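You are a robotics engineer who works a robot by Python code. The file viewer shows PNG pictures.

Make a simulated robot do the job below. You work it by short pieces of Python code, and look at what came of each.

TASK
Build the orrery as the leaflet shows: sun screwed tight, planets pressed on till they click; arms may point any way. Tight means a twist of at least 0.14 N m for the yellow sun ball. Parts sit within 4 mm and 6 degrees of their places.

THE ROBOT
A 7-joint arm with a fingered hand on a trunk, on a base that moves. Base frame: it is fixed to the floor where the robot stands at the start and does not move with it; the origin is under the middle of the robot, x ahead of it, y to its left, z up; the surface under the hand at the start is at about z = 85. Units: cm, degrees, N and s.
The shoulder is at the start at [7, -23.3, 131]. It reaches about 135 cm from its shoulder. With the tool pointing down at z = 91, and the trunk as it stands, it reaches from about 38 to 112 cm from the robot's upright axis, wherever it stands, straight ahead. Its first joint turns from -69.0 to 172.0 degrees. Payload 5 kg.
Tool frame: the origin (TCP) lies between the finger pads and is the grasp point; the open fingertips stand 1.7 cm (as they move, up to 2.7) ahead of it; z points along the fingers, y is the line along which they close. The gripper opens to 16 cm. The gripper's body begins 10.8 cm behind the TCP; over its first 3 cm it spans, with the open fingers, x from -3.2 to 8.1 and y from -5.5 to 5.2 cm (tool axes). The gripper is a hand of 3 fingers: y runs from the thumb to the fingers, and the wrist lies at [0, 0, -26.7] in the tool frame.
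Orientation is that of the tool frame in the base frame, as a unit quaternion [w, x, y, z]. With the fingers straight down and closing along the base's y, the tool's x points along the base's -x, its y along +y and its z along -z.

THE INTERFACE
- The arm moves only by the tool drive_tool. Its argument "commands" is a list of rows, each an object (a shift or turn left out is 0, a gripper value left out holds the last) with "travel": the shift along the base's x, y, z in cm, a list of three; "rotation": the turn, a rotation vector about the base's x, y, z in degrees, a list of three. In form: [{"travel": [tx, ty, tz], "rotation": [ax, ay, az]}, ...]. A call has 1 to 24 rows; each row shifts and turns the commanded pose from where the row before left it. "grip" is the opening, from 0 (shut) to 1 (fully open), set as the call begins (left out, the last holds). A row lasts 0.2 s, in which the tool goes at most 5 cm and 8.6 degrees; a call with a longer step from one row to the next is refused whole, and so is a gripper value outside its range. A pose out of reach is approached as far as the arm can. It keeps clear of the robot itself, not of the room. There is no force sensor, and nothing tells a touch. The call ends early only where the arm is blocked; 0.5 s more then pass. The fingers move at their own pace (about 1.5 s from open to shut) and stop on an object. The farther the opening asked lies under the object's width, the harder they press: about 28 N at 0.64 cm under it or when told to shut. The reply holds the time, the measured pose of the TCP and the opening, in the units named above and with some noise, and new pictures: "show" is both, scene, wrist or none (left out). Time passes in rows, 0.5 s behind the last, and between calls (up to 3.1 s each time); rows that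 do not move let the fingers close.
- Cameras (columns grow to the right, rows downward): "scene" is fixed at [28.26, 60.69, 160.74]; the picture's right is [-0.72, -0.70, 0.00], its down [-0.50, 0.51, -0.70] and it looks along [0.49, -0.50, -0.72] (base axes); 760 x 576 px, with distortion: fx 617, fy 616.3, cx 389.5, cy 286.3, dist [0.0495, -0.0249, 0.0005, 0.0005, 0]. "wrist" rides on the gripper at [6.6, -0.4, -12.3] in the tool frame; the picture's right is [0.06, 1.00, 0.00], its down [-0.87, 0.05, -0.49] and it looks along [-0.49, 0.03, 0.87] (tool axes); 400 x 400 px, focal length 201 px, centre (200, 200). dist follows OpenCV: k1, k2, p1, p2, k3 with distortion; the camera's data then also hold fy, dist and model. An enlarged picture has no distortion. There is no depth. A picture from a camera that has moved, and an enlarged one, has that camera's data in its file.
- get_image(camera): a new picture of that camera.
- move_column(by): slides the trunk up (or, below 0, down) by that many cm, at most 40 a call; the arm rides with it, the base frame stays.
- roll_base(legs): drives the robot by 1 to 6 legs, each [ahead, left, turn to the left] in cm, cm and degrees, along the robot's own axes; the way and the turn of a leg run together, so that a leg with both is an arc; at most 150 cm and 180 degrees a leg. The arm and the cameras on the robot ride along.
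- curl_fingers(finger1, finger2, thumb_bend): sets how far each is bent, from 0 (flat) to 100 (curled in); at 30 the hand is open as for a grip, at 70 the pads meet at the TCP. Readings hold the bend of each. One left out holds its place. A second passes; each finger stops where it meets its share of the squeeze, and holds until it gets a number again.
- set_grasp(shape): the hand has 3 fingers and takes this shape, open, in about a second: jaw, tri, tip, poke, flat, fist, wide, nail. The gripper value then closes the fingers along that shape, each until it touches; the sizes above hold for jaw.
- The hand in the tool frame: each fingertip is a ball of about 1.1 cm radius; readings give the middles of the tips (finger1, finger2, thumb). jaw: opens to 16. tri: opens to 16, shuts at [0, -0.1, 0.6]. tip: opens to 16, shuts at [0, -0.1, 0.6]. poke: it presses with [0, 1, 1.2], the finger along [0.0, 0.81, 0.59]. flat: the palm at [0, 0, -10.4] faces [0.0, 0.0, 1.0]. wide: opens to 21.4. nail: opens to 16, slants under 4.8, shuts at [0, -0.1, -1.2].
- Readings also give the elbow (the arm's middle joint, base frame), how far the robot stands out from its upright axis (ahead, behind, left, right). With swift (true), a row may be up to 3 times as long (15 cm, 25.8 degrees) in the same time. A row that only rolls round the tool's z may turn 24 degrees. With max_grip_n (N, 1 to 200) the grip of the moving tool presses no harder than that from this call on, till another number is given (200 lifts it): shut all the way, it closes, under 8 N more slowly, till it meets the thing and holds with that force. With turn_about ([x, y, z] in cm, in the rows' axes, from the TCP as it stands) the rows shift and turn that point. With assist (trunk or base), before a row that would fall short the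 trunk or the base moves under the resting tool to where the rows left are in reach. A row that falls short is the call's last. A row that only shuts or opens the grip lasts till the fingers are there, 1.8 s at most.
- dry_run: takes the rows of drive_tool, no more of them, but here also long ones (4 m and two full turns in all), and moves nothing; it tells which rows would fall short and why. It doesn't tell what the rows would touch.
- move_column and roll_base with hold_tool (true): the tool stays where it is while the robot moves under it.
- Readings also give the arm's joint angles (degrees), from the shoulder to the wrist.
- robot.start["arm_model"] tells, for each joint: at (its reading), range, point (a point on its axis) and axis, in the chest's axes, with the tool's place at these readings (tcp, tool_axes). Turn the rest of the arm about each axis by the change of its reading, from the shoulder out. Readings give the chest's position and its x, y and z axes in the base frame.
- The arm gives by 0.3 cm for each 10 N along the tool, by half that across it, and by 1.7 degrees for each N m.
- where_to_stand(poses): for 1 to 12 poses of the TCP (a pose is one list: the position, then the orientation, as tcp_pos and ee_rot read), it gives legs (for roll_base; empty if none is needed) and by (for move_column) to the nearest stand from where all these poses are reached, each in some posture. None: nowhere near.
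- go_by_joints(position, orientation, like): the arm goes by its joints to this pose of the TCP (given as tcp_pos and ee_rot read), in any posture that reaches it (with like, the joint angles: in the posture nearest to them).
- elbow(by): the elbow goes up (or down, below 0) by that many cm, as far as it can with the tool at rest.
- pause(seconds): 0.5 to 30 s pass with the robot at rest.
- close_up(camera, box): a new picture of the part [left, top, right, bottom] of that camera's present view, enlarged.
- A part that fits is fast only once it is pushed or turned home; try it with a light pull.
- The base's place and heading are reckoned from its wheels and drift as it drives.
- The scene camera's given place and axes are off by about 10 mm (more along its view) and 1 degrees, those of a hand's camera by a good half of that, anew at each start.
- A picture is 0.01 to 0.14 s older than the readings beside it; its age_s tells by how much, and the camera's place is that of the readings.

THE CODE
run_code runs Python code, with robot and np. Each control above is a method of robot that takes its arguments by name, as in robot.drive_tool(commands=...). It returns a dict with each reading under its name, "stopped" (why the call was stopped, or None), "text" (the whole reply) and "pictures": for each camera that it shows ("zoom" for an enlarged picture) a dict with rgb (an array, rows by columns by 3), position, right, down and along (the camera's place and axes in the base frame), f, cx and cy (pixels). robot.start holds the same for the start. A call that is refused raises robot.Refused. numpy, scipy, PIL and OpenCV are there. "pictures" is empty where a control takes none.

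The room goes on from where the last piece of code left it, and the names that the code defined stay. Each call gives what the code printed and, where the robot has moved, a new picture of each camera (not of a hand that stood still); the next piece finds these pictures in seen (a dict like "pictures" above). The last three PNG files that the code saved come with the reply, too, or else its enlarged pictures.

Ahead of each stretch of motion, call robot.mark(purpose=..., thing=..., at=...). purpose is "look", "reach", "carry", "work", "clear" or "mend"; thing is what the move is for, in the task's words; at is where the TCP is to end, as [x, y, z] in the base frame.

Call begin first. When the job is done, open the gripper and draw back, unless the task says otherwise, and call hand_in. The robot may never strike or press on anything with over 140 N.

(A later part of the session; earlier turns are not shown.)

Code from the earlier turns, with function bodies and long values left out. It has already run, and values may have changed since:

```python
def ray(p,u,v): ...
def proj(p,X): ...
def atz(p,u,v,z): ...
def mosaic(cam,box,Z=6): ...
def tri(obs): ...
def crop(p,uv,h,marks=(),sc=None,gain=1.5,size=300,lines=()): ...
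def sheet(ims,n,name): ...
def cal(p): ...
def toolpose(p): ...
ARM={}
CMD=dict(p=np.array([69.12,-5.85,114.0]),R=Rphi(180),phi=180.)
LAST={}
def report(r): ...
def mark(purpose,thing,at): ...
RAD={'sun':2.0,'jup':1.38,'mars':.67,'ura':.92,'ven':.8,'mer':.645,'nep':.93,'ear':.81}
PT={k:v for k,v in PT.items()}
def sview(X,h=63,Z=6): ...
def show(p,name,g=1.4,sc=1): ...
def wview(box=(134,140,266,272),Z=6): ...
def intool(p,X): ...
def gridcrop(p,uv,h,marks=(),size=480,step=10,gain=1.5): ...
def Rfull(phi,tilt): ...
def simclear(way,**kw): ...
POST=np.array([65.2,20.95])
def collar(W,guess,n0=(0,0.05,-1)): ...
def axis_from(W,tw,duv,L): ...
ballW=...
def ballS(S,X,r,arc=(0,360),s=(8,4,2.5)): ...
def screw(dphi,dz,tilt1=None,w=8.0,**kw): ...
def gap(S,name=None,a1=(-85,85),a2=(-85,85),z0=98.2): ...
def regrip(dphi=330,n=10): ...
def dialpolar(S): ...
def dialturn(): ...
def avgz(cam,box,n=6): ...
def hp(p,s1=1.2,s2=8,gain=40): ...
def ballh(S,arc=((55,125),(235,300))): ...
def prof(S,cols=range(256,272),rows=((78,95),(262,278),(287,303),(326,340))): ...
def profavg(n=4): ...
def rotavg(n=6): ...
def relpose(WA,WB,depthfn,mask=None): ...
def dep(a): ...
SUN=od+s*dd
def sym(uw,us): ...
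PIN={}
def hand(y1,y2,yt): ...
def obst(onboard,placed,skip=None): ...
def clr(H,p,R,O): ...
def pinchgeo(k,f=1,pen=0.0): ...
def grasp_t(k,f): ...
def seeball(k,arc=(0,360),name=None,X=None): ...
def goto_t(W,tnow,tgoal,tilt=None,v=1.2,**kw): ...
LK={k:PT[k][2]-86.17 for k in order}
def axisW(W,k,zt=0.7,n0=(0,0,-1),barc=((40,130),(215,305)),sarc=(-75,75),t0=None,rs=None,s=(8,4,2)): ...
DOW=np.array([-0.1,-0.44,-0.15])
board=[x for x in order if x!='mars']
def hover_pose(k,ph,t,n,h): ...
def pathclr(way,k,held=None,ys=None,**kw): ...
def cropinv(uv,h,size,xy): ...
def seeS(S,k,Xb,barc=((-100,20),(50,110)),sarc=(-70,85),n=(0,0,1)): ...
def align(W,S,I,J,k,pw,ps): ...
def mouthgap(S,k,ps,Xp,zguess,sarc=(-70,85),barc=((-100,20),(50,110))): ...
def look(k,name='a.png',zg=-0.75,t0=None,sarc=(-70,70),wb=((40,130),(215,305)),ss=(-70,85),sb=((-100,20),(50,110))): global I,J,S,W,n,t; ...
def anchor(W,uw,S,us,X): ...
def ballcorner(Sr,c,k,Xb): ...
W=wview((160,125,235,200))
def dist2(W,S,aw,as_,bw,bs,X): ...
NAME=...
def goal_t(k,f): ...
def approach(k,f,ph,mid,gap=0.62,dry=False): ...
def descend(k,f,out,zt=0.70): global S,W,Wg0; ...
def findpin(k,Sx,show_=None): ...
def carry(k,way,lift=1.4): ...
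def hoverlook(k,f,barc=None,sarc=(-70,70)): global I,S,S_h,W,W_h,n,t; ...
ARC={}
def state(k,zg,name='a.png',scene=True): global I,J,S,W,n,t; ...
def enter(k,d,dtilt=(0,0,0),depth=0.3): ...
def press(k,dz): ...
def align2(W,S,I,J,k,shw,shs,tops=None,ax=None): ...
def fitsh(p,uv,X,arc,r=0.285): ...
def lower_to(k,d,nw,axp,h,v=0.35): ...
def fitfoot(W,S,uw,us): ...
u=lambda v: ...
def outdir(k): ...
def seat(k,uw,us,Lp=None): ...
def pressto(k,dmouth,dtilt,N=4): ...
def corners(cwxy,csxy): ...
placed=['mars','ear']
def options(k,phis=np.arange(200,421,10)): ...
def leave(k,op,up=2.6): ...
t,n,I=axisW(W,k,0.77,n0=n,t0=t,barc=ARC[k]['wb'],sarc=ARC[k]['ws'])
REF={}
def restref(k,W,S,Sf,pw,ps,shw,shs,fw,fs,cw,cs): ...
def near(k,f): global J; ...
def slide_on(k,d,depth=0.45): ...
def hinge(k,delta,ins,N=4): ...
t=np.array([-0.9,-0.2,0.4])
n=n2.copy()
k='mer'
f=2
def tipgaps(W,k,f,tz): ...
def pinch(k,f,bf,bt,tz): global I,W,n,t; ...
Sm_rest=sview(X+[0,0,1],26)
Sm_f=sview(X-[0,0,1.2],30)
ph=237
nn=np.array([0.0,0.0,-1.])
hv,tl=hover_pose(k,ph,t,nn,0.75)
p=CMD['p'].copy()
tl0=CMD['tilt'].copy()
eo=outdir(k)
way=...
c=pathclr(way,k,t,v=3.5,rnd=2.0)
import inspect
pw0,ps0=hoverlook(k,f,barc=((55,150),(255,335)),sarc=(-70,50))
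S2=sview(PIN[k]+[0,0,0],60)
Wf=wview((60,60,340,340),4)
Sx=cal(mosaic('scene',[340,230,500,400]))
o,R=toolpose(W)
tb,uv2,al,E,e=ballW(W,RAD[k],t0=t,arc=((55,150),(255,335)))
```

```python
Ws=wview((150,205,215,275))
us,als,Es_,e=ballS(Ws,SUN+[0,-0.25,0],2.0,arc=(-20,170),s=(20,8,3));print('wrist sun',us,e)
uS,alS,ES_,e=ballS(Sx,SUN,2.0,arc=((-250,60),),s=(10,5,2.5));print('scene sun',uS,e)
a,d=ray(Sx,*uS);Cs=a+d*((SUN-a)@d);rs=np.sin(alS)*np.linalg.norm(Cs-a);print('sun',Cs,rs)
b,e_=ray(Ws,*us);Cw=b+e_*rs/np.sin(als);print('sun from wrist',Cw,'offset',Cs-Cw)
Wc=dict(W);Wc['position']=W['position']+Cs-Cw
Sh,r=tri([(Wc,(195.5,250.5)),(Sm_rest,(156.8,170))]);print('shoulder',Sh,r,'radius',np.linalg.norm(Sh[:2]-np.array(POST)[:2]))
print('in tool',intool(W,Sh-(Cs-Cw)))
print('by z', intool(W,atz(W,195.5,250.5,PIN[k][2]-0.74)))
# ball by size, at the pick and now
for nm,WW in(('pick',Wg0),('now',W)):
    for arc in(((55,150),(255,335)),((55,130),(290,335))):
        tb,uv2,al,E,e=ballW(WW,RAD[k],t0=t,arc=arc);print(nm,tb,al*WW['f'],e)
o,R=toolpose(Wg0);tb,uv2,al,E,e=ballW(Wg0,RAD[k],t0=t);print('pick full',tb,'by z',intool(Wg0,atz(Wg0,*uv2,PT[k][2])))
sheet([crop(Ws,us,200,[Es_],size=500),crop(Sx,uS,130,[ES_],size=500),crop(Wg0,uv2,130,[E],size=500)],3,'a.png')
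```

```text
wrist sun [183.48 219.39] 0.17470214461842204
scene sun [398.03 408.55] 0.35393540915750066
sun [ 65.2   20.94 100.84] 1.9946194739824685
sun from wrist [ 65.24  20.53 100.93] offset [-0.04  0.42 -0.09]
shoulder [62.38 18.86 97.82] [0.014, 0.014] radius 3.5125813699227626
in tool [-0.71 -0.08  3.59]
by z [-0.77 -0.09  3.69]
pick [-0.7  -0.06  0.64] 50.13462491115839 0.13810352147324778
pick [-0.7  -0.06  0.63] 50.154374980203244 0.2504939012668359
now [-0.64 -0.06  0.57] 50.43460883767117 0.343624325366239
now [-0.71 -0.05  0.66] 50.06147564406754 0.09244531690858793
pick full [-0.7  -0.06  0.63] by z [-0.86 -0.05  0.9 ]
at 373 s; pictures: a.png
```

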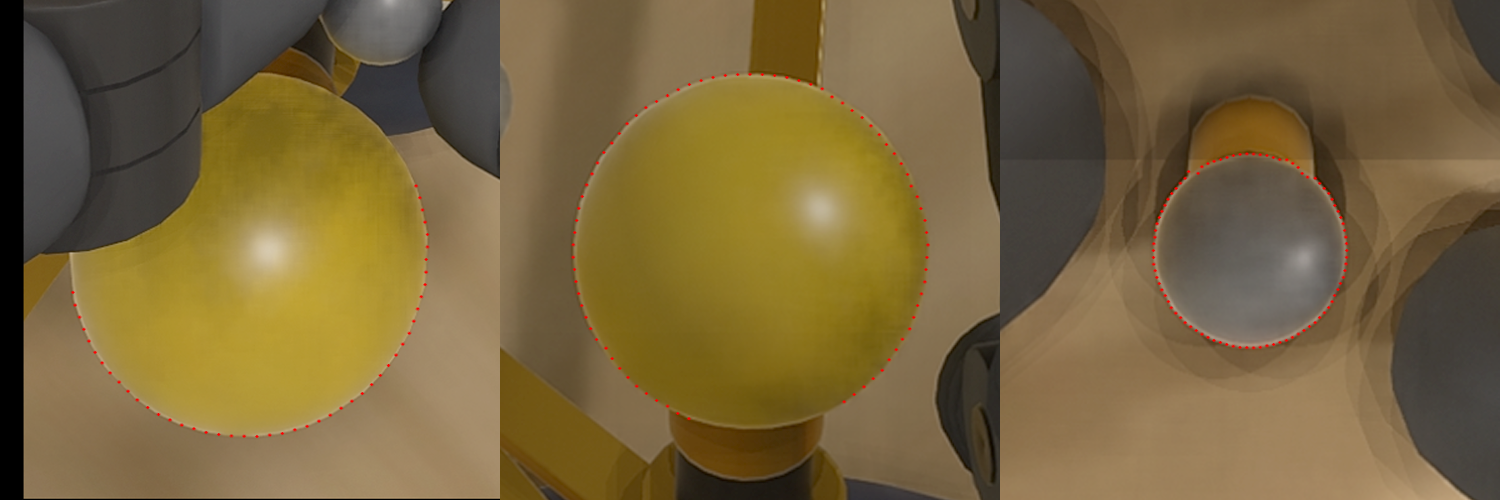

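```python
ARC['mer']=dict(z=0.76,wb=((55,130),(290,335)),ws=((-62,-28),(28,60)))
t,n,I=axisW(W,k,0.76,n0=(0.01,0.02,-1),t0=t,barc=ARC[k]['wb'],sarc=ARC[k]['ws'],s=(5,3,2));print(t,n,I['e'],I['es'],I['uvm'])
o,R=toolpose(W)
cw=cropinv(I['uv']+[0,-70],190,700,(431,183));fw=cropinv(I['uv']+[0,-70],190,700,(358,195))
sheet([gridcrop(W,(200,200),60,size=700),gridcrop(W,I['uvm'],60,[I['Es']],size=700),gridcrop(Sm_f,(185,180),40,size=700),gridcrop(Sm_rest,(157,160),40,size=700)],2,'a.png')
```

```text
[-0.77 -0.05  0.76] [-0.    0.04 -1.  ] 0.09 0.36 [193.2  297.37]
at 373 s; pictures: a.png
```

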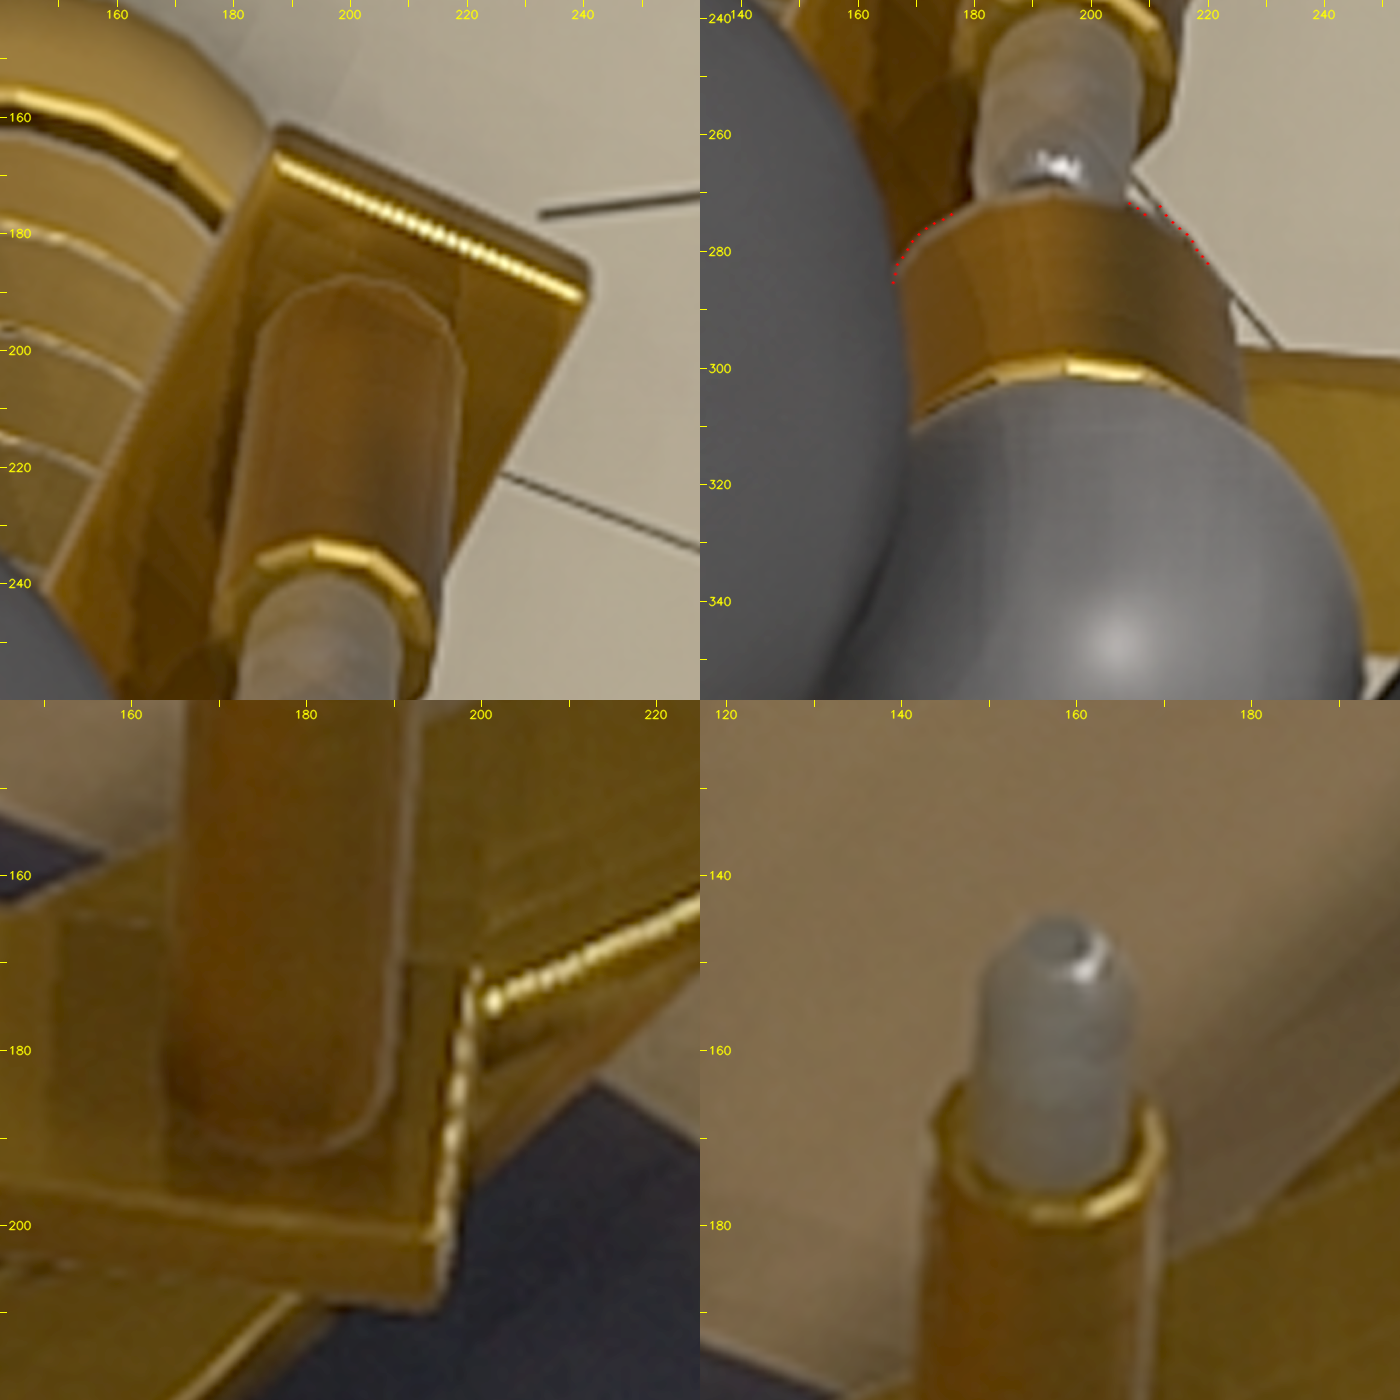

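```python
Wc=dict(W);Wc['position']=W['position']+Cs-Cw
Sh,r=tri([(Wc,(195.6,249.8)),(Sm_rest,(156.8,170))]);F,r2=tri([(Wc,(201.5,204)),(Sm_f,(176.7,182))])
E1,r3=tri([(Wc,(239.5,191)),(Sm_f,(195.3,201))]);E2,r4=tri([(Wc,(187.5,167.5)),(Sm_f,(199.3,170.5))])
ax=(Sh-F)/np.linalg.norm(Sh-F);print('Sh',Sh,r,'F',F,r2,'ax',ax.round(3),'Lp',np.linalg.norm(Sh-F),'E',E1,r3,E2,r4,'width',np.linalg.norm(E1-E2))
T=Sh+0.73*ax;print('top',T,'px scene',proj(Sm_rest,T),'wrist',proj(Wc,T))
o,R=toolpose(W);oc=o+Cs-Cw;M=oc+R@(t-LK[k]*n);nw=R@n
d=M-T;print('mouth-top',d.round(3),'planet axis',nw.round(3),'outdir',outdir(k),'tool y',R[:,1],'tool x',R[:,0])
print('seated D',np.linalg.norm(Sh+LK[k]*ax-E1))
```

```text
Sh [62.37 18.86 97.81] [0.01, 0.01] F [62.32 18.93 96.05] [0.013, 0.013] ax [ 0.03 -0.04  1.  ] Lp 1.7565838280051884 E [61.67 19.04 96.04] [0.02, 0.02] [62.21 18.28 96.  ] [0.011, 0.011] width 0.9318494543342439
top [62.4  18.83 98.54] px scene [[158.23 146.87]] wrist [[193.23 270.81]]
mouth-top [0.03 0.06 0.69] planet axis [-0.04  0.03  1.  ] outdir [-0.8 -0.6  0. ] tool y [-0.84  0.55 -0.  ] tool x [-0.55 -0.84 -0.  ]
seated D 3.29389369760516
at 373 s; pictures: none, as the robot has not moved
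```

```python
REF['mer']=dict(ax=ax,D=np.linalg.norm(Sh+LK[k]*ax-E1),E=E1,F=F,Sh=Sh,T=T,Lp=np.linalg.norm(Sh-F));P=T.copy();PIN['mer']=T.copy()
axp=np.array([0.022,-0.03,1.0])
lower_to(k,d,nw,axp,0.25)
def merlook(name='a.png'):
    global W,t,n,I,Cw,Cs,Ws,Sx
    W=wview((165,150,235,235));Ws=wview((150,205,215,275))
    t,n,I=axisW(W,k,ARC[k]['z'],n0=n,t0=t,barc=ARC[k]['wb'],sarc=ARC[k]['ws'],s=(5,3,2));print(t,n,I['e'],I['es'],I['uv'],I['uvm'],I['al']*W['f'])
    us,als,Es_,e=ballS(Ws,SUN+[0,-0.42,0.09],2.0,arc=(-20,150),s=(20,8,3))
    b,e_=ray(Ws,*us);Cw=b+e_*rs/np.sin(als);print('offset',Cs-Cw,e)
    Wc=dict(W);Wc['position']=W['position']+Cs-Cw;Q=REF[k]
    pr=proj(Wc,np.array([Q['Sh'],Q['F'],Q['E'],Q['T']]));print('predicted',pr.round(1).tolist())
    Sx=sview(Q['F'],34)
    sheet([crop(W,I['uv']+[0,-70],190,[I['E'],I['Es']],size=700),gridcrop(W,I['uvm']+[0,-35],65,[I['Es'],pr],size=700),gridcrop(Sx,proj(Sx,Q['E'])[0],40,[proj(Sx,np.array([Q['E'],Q['F']]))],size=700),crop(Sx,proj(Sx,Q['F'])[0],150,size=700)],2,name);return Wc
Wc=merlook()
```

```text
tilt by [3.34 3.55 0.  ]
t 374.0 tcp [62.04, 17.86, 101.08] err [0.13 0.3  0.14] rot [ 0.18  0.1  -0.23] w 2.52 tips [[1.57, 2.13, 0.62], [-1.5, 1.42, 0.76], [-0.02, -1.51, 0.45]] j [143.0, 17.3, -113.8, 103.3, -67.1, 50.0, 42.8] 
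[-0.77 -0.05  0.76] [-0.    0.05 -1.  ] 0.08 0.25 [197.64 350.82] [192.94 297.5 ] 50.02098854322857
offset [-0.12  0.38  0.02] 0.3471678629739472
predicted [[190.1, 261.6], [187.8, 212.0], [226.1, 197.3], [191.2, 284.8]]
at 374 s; pictures: scene, wrist, a.png
```

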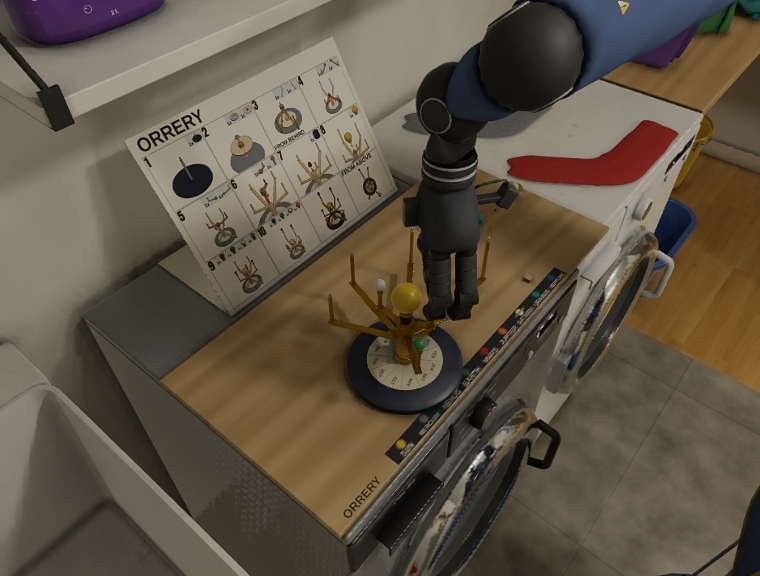

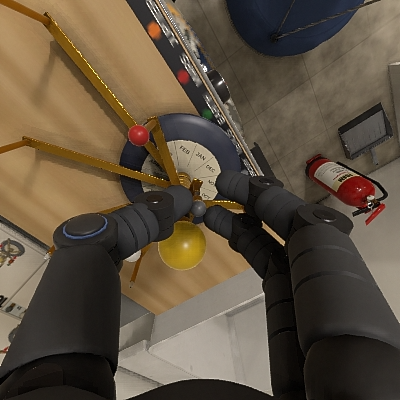

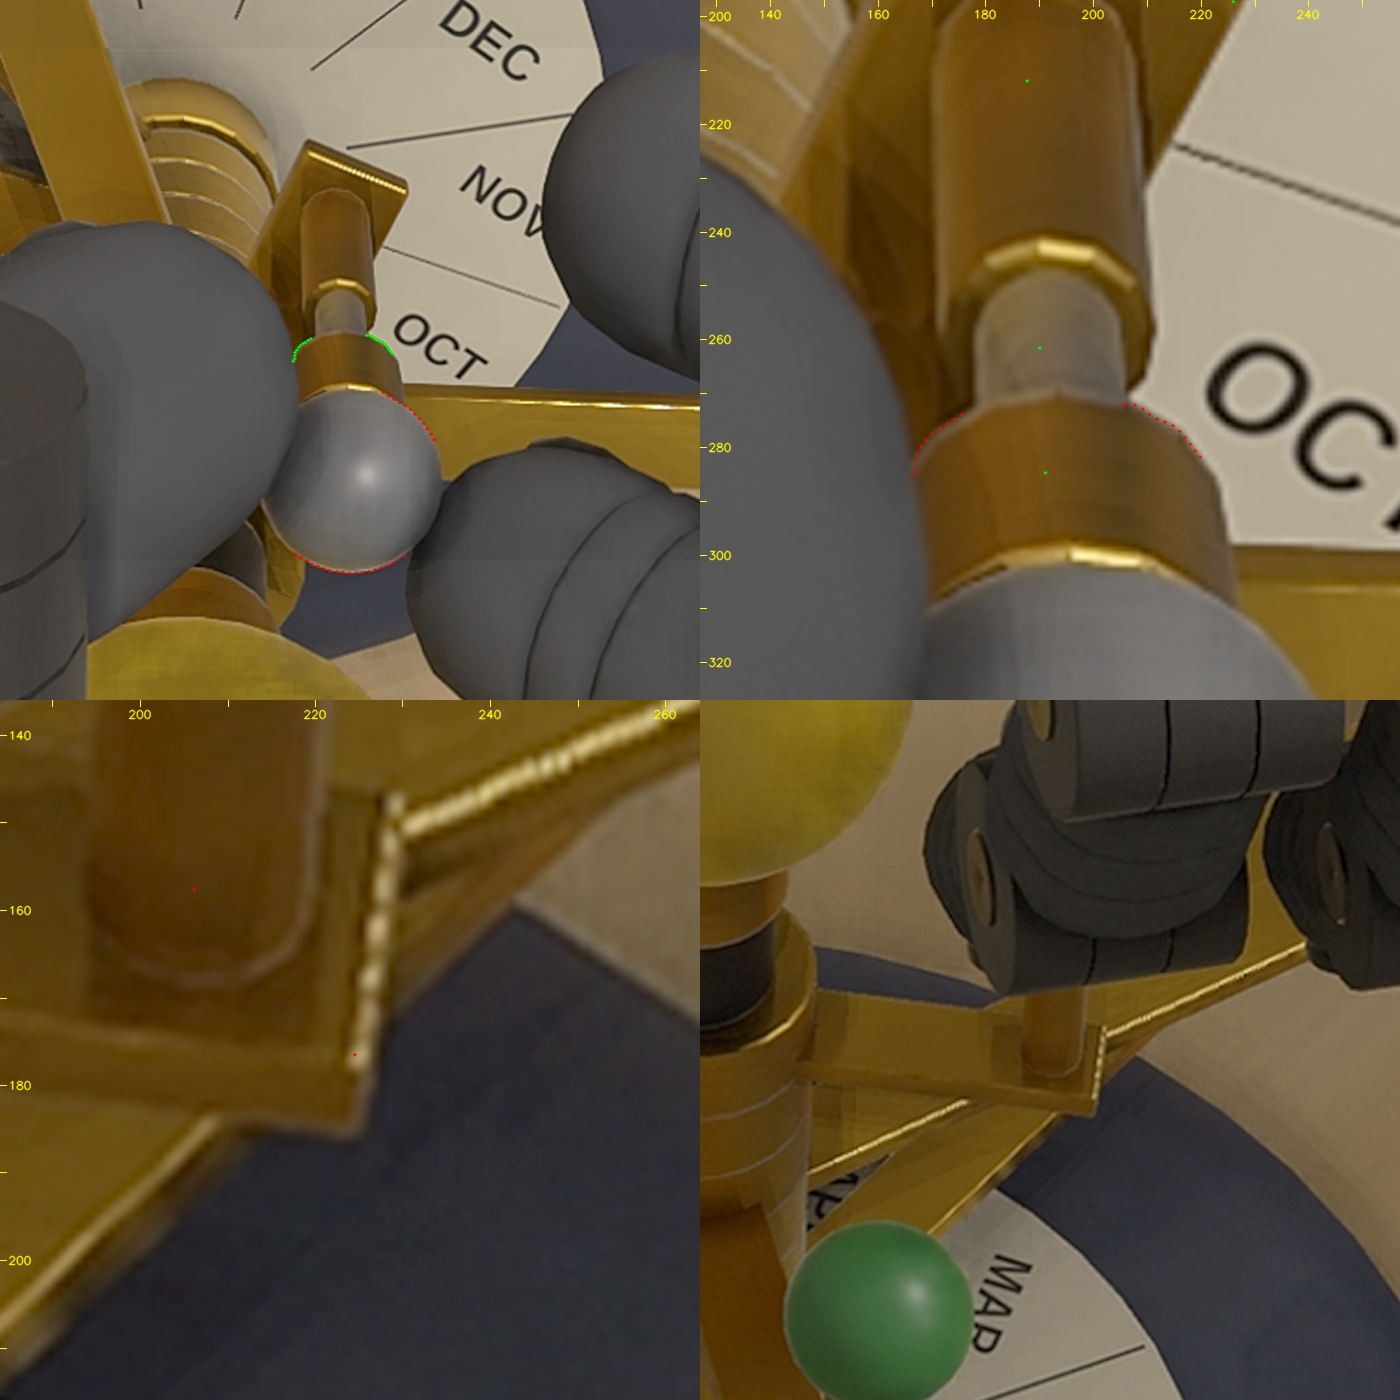

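```python
o,R=toolpose(W);print(o,CMD['p'])
for zz in(97.81+0.09,97.81+0.04,97.81-0.02):
    Sw=atz(W,191.8,258.9,zz);Tw=Sw+0.73*REF[k]['ax'];M=o+R@(t-LK[k]*n);d=M-Tw;print(zz,'mouth-top',d.round(3),'in tool',(R.T@d).round(3),'offset',(REF[k]['Sh']-Sw).round(3))
print(R@n)
```

```text
[ 62.1   17.69 101.14] [ 61.91  17.56 100.94]
97.9 mouth-top [0.05 0.04 0.34] in tool [-0.06  0.01 -0.34] offset [-0.05  0.47 -0.09]
97.85000000000001 mouth-top [0.04 0.01 0.39] in tool [-0.04  0.   -0.39] offset [-0.06  0.44 -0.04]
97.79 mouth-top [ 0.03 -0.02  0.45] in tool [-0.01  0.   -0.45] offset [-0.08  0.41  0.02]
[ 0.02 -0.03  1.  ]
at 374 s; pictures: none, as the robot has not moved
```

```python
p_rest=CMD['p']-[0.04,0.01,0.39]
slide_on(k,np.array([0.04,0.01,0.39]),depth=0.42)
Wc=merlook()
```

```text
t 375.3 tcp [61.89, 17.77, 100.4] err [0.03 0.2  0.27] rot [ 0.18  0.1  -0.23] w 2.52 tips [[1.57, 2.13, 0.62], [-1.5, 1.42, 0.76], [-0.02, -1.51, 0.45]] j [142.5, 17.4, -113.6, 103.8, -66.8, 49.2, 43.4] 
[-0.77 -0.05  0.76] [-0.    0.04 -1.  ] 0.1 0.31 [197.54 350.86] [193.58 297.57] 49.94451266960573
offset [-0.06  0.32 -0.07] 0.3194682097579573
predicted [[193.2, 287.0], [190.4, 233.3], [230.2, 218.1], [194.5, 312.2]]
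at 375 s; pictures: scene, wrist, a.png
```

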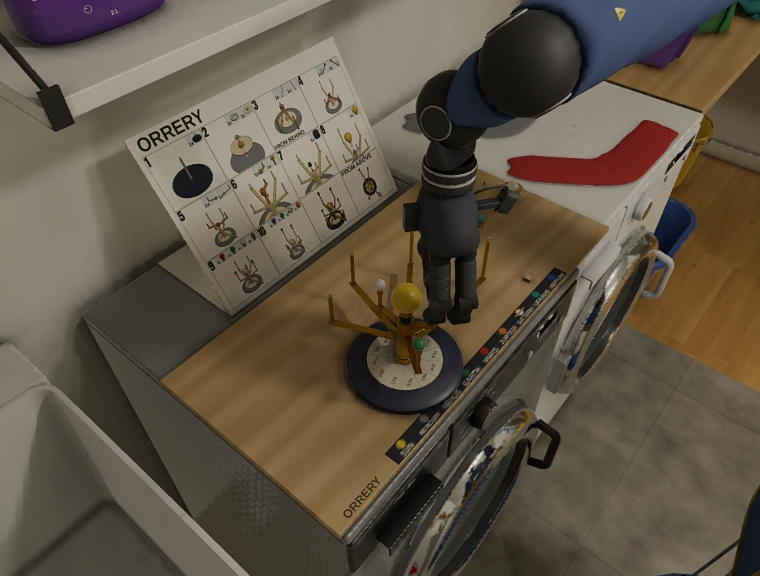

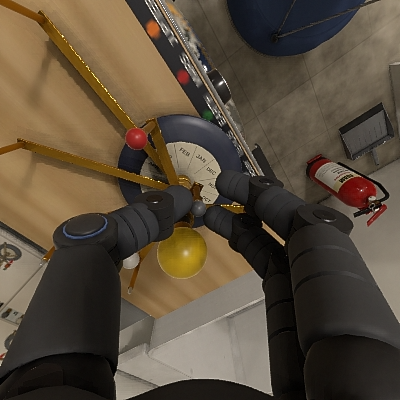

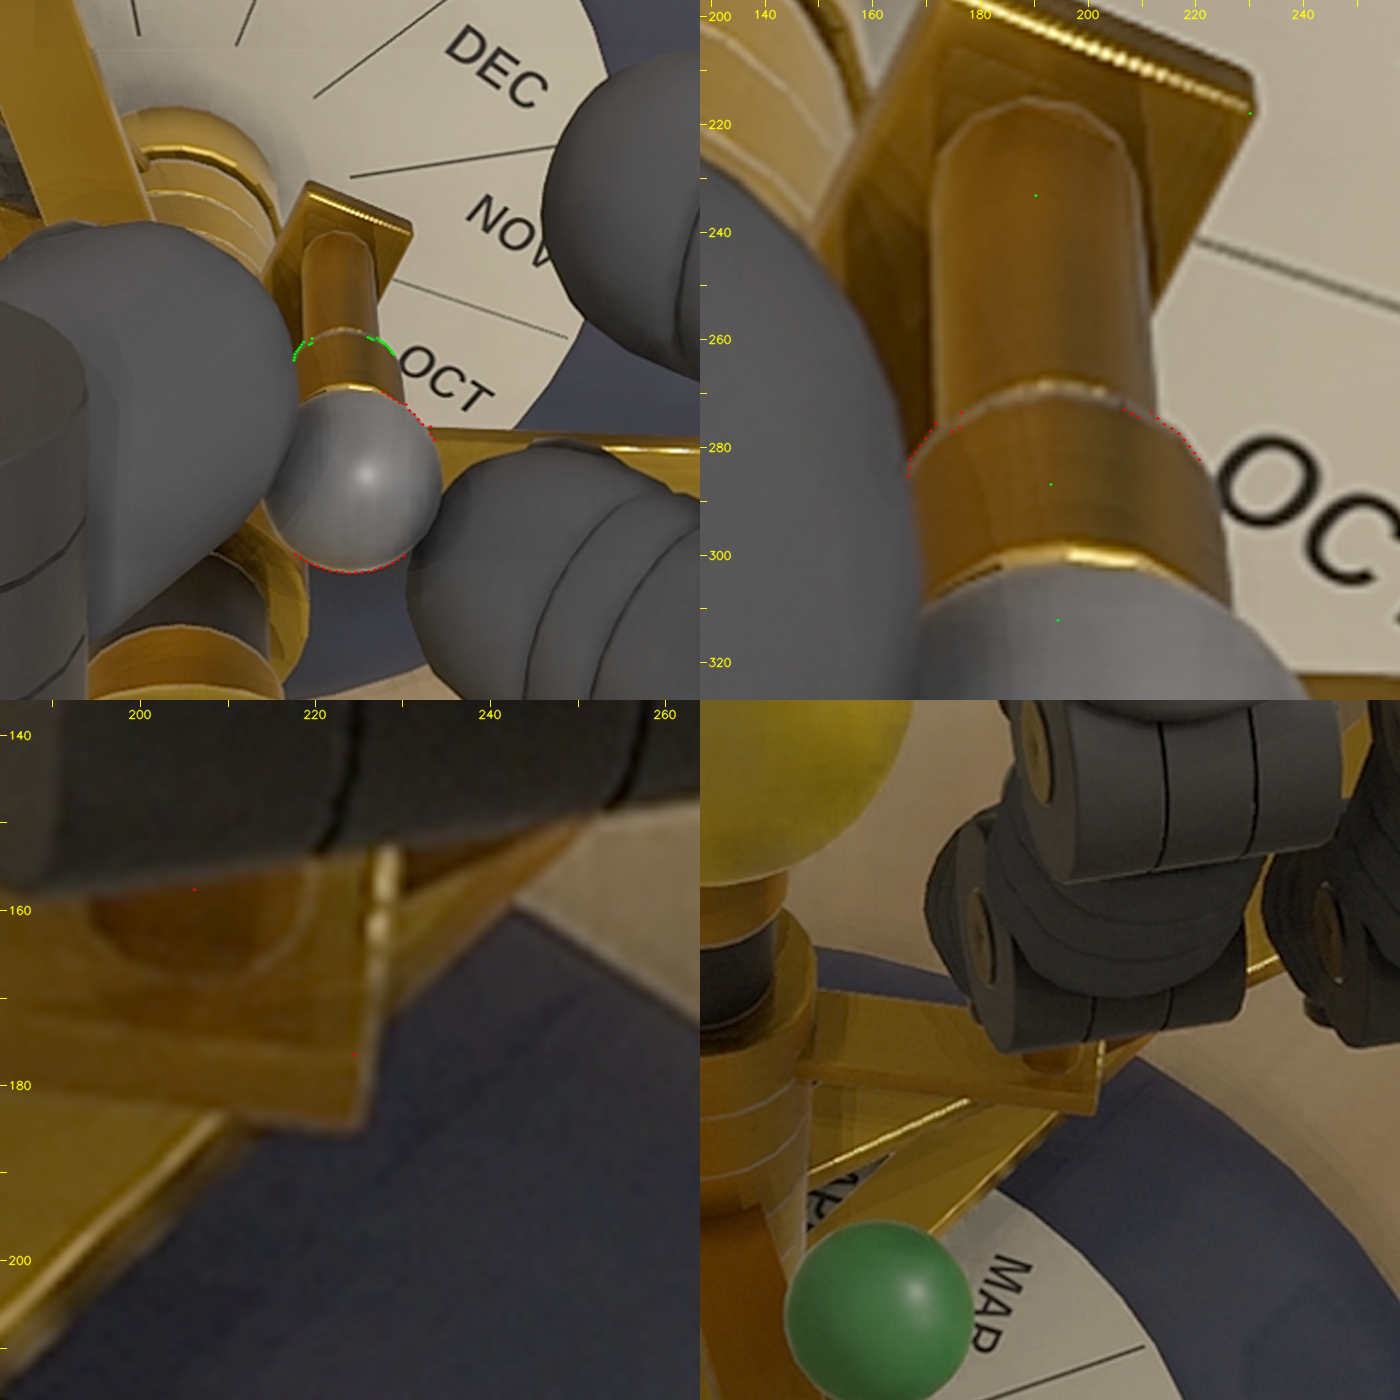

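```python
p_in=CMD['p'].copy();tl_in=CMD['tilt'].copy()
eo=outdir(k);pressto(k,-0.60*np.array([0.02,-0.03,1])+0.02*eo,np.zeros(3),N=4)
Wc=merlook()
```

```text
t 376.6 tcp [61.92, 17.76, 99.67] err [0.09 0.18 0.14] rot [ 0.18  0.1  -0.23] w 2.52 tips [[1.57, 2.13, 0.62], [-1.5, 1.42, 0.76], [-0.02, -1.51, 0.45]] j [141.9, 17.6, -113.5, 104.3, -66.6, 48.5, 43.8] 
[-0.98  0.04  0.76] [ 0.    0.05 -1.  ] 0.23 0.28 [203.56 365.16] [198.38 311.8 ] 51.10786524979088
offset [ 0.21  0.68 -0.34] 0.6149446942327756
predicted [[191.0, 301.2], [188.3, 243.3], [230.3, 227.4], [192.3, 328.6]]
at 377 s; pictures: scene, wrist, a.png
```

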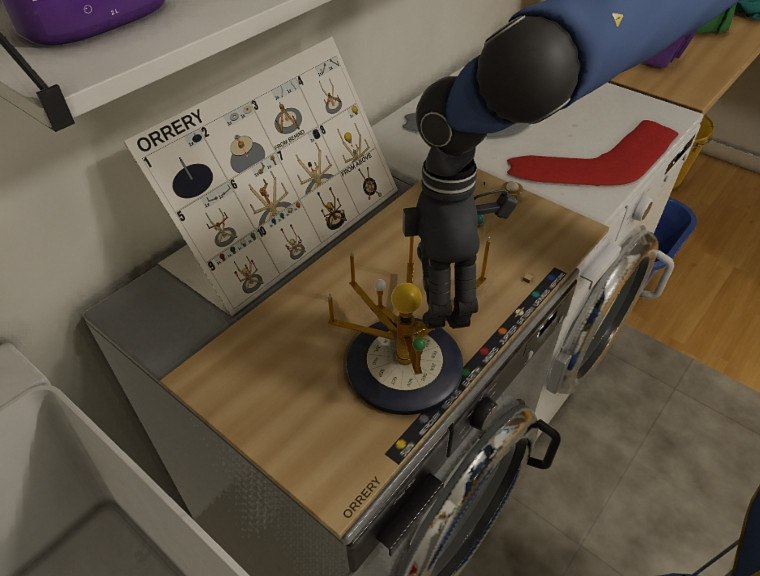

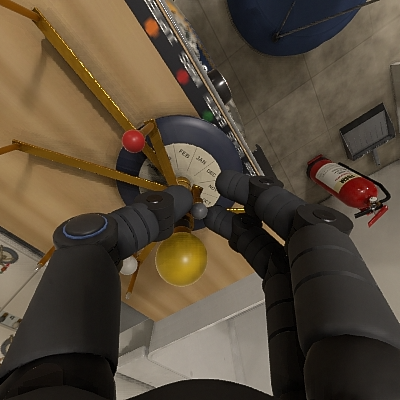

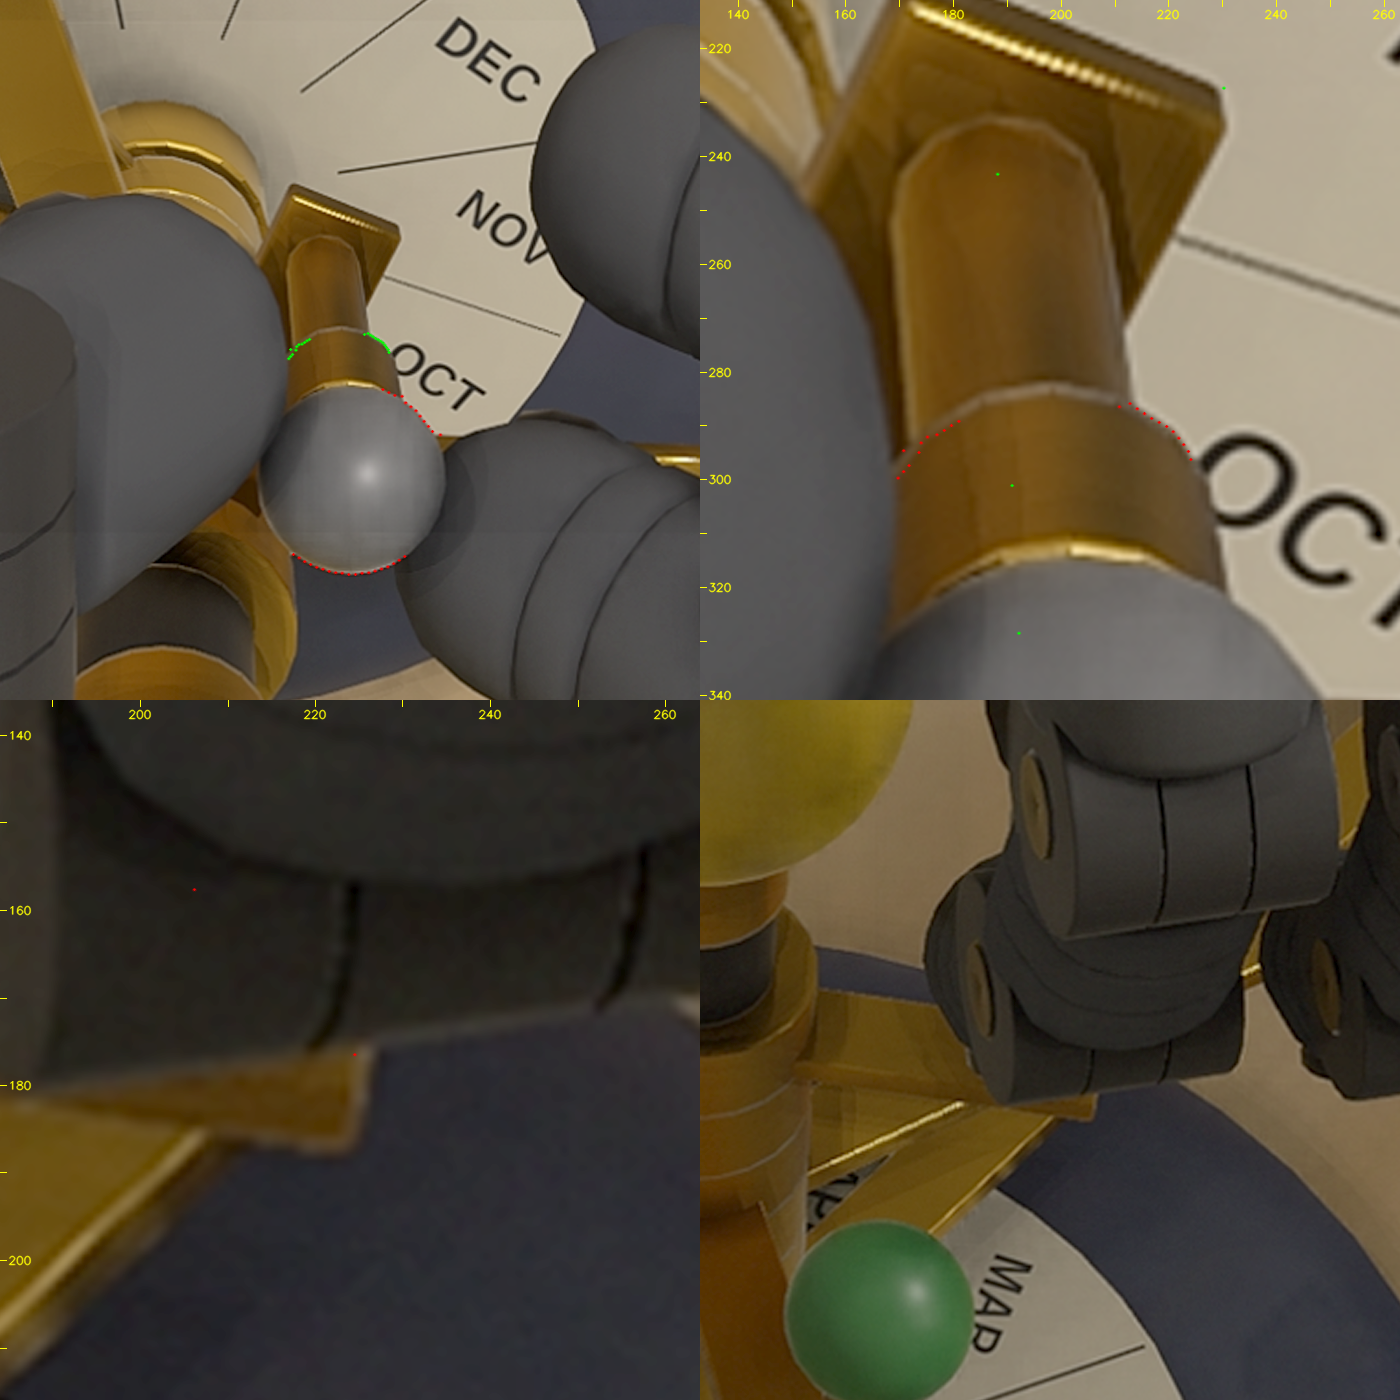

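```python
print(LAST.get('bend'))
mark('work',NAME[k],CMD['p']-[0,0,0.3])
r=robot.curl_fingers(finger2=69.4,thumb_bend=69.2);report(r);print(r['bend'])
ARC[k]['z']=0.385;t=np.array([-0.77,0.03,0.385])
Wc=merlook()
```

```text
[65.0, 68.0, 67.0]
t 377.7 tcp [61.91, 17.74, 99.7] err [0.08 0.16 0.17] rot [ 0.18  0.1  -0.23] w 2.26 tips [[1.57, 2.13, 0.62], [-1.5, 1.37, 0.56], [0.04, -1.27, 0.55]] j [142.0, 17.6, -113.5, 104.3, -66.6, 48.5, 43.8] 
[65.0, 69.0, 70.0]
[-0.72  0.03  0.38] [ 0.07 -0.05 -1.  ] 0.16 0.8 [203.68 363.56] [208.27 315.62] 51.0530911419597
offset [ 0.18  0.62 -0.29] 0.34544114914044144
predicted [[191.2, 303.9], [188.5, 246.2], [230.3, 230.3], [192.5, 331.3]]
at 378 s; pictures: scene, wrist, a.png
```

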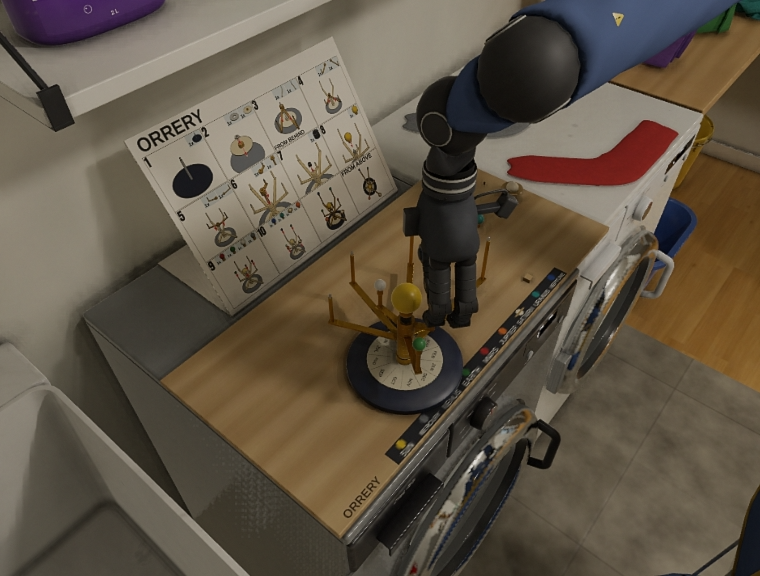

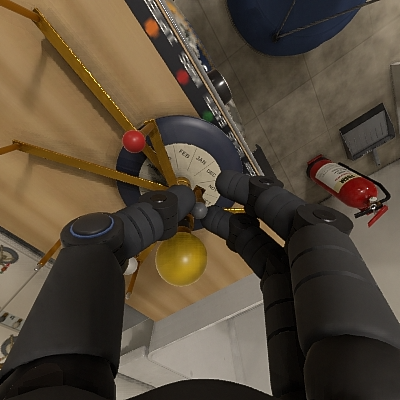

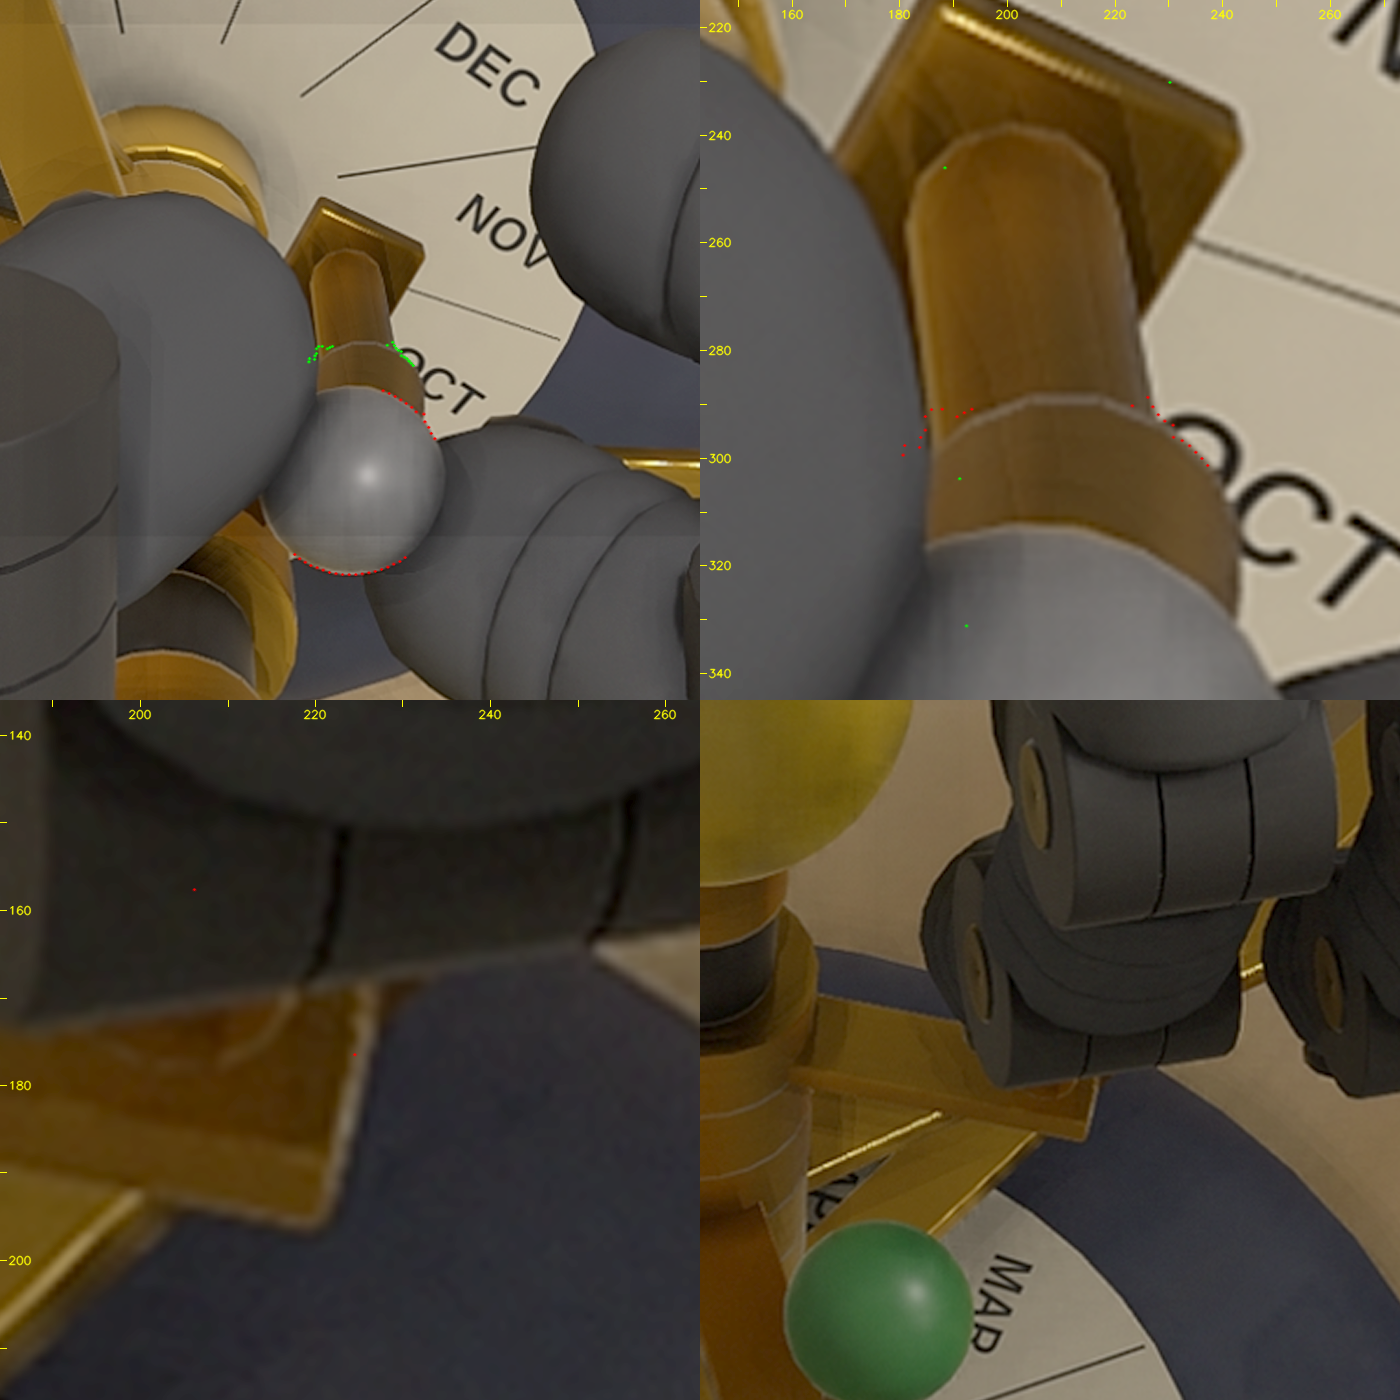

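```python
t,n,I=axisW(W,k,0.40,n0=(0.12,-0.08,-1),t0=t,barc=ARC[k]['wb'],sarc=((-80,40),),s=(4,3,2));print(t,n,I['e'],I['es'],I['uv'],I['uvm'])
t_,n_,I_=axisW(W,k,0.40,n0=(0.12,-0.08,-1),t0=t,barc=ARC[k]['wb'],sarc=((-40,80),),s=(4,3,2));print(t_,n_,I_['e'],I_['es'],I_['uvm'])
sheet([gridcrop(W,I['uvm']+[0,-20],75,[I['Es'],I_['Es']],size=800)],1,'a.png')
```

```text
[-0.73  0.03  0.4 ] [ 0.09 -0.1  -0.99] 0.16 0.61 [203.68 363.56] [213.55 317.5 ]
[-0.73  0.03  0.4 ] [ 0.09 -0.09 -0.99] 0.16 0.34 [212.07 317.68]
at 378 s; pictures: a.png
```

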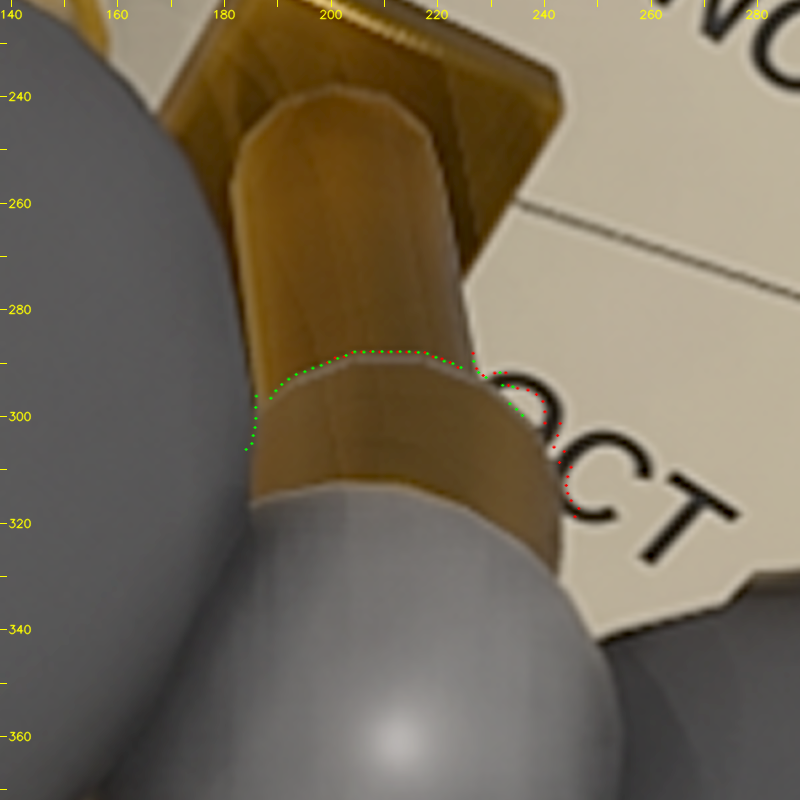

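```python
n=np.array([0.09,-0.078,-1]);n/=np.linalg.norm(n)
o,R=toolpose(W);Wc=dict(W);Wc['position']=W['position']+[-0.06,0.42,-0.05]
E,r=tri([(Wc,(241.5,243)),(Sx,(221.3,188))]);print('corner',E,r,'rest',REF[k]['E'])
F=atz(Wc,202,256.5,E[2]);print('foot',F)
# pin axis: lies in the plane of its image line, radial lean taken from the arm end's height
d1=ray(Wc,201.3,256)[1];d2=ray(Wc,206.7,294.5)[1];N_=np.cross(d1,d2);eo=outdir(k);et=np.cross([0,0,1.],eo)
rad=(REF[k]['E'][2]-E[2])/4.0;ta=-(N_@(np.array([0,0,1.])+rad*eo))/(N_@et);axp=np.array([0,0,1.])+rad*eo+ta*et;axp/=np.linalg.norm(axp)
nw=R@n;print('pin',axp.round(3),'planet',nw.round(3),'rad',rad)
Sh=F+REF[k]['Lp']*axp;M=o+[-0.06,0.42,-0.05]+R@(t-LK[k]*n);print('mouth-shoulder',(M-Sh).round(3))
dt=np.degrees(np.cross(nw,axp));dt[2]=0;print('tilt by',dt)
H=hand(2.13,1.37,-1.27);O=obst(board,placed,k);tm=t-LK[k]*n;m0=CMD['p']+CMD['R']@tm
for s in(0,0.5,0.8,1):
    Rn=Rfull(CMD['phi'],CMD['tilt']+dt*s);p=m0-[0,0,0.3*s]-Rn@tm;print(s,clr(H,p-DOW,Rn,O),clr(H,p-DOW,Rn,np.array([np.r_[SUN,2.0]])))
```

```text
corner [61.48 19.29 95.97] [0.048, 0.048] rest [61.67 19.04 96.04]
foot [62.06 19.15 95.97]
pin [ 0.   -0.03  1.  ] planet [ 0.07 -0.18  0.98] rad 0.017241640903222333
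mouth-shoulder [-0.02 -0.04  0.19]
tilt by [-8.51 -3.98  0.  ]
0 0.9089966801242699 0.9089966801242699
0.5 0.7057602733664448 0.7057602733664448
0.8 0.5807423408657124 0.5807423408657124
1 0.4965197417983669 0.4965197417983669
at 378 s; pictures: none, as the robot has not moved
```

```python
mark('work',NAME[k],CMD['p']+[-0.1,0.3,-0.4])
pressto(k,np.array([0.0,0.0,-0.18]),dt,N=4)
ARC[k]['z']=0.4;ARC[k]['ws']=((-35,35),)
Wc=merlook()
```

```text
t 379.3 tcp [61.96, 18.02, 99.55] err [0.25 0.17 0.11] rot [ 0.63  0.2  -0.23] w 2.34 tips [[1.57, 2.13, 0.62], [-1.5, 1.19, 0.6], [0.04, -1.43, 0.62]] j [145.1, 10.9, -116.8, 102.4, -70.9, 49.7, 40.7] 
[-0.74  0.    0.4 ] [ 0.11 -0.1  -0.99] 0.17 0.22 [201.64 364.07] [211.57 319.96] 51.165864605771624
offset [ 0.01  0.38 -0.06] 0.4924233860525362
predicted [[200.8, 317.1], [212.0, 269.0], [253.5, 255.3], [195.5, 340.0]]
at 379 s; pictures: scene, wrist, a.png
```

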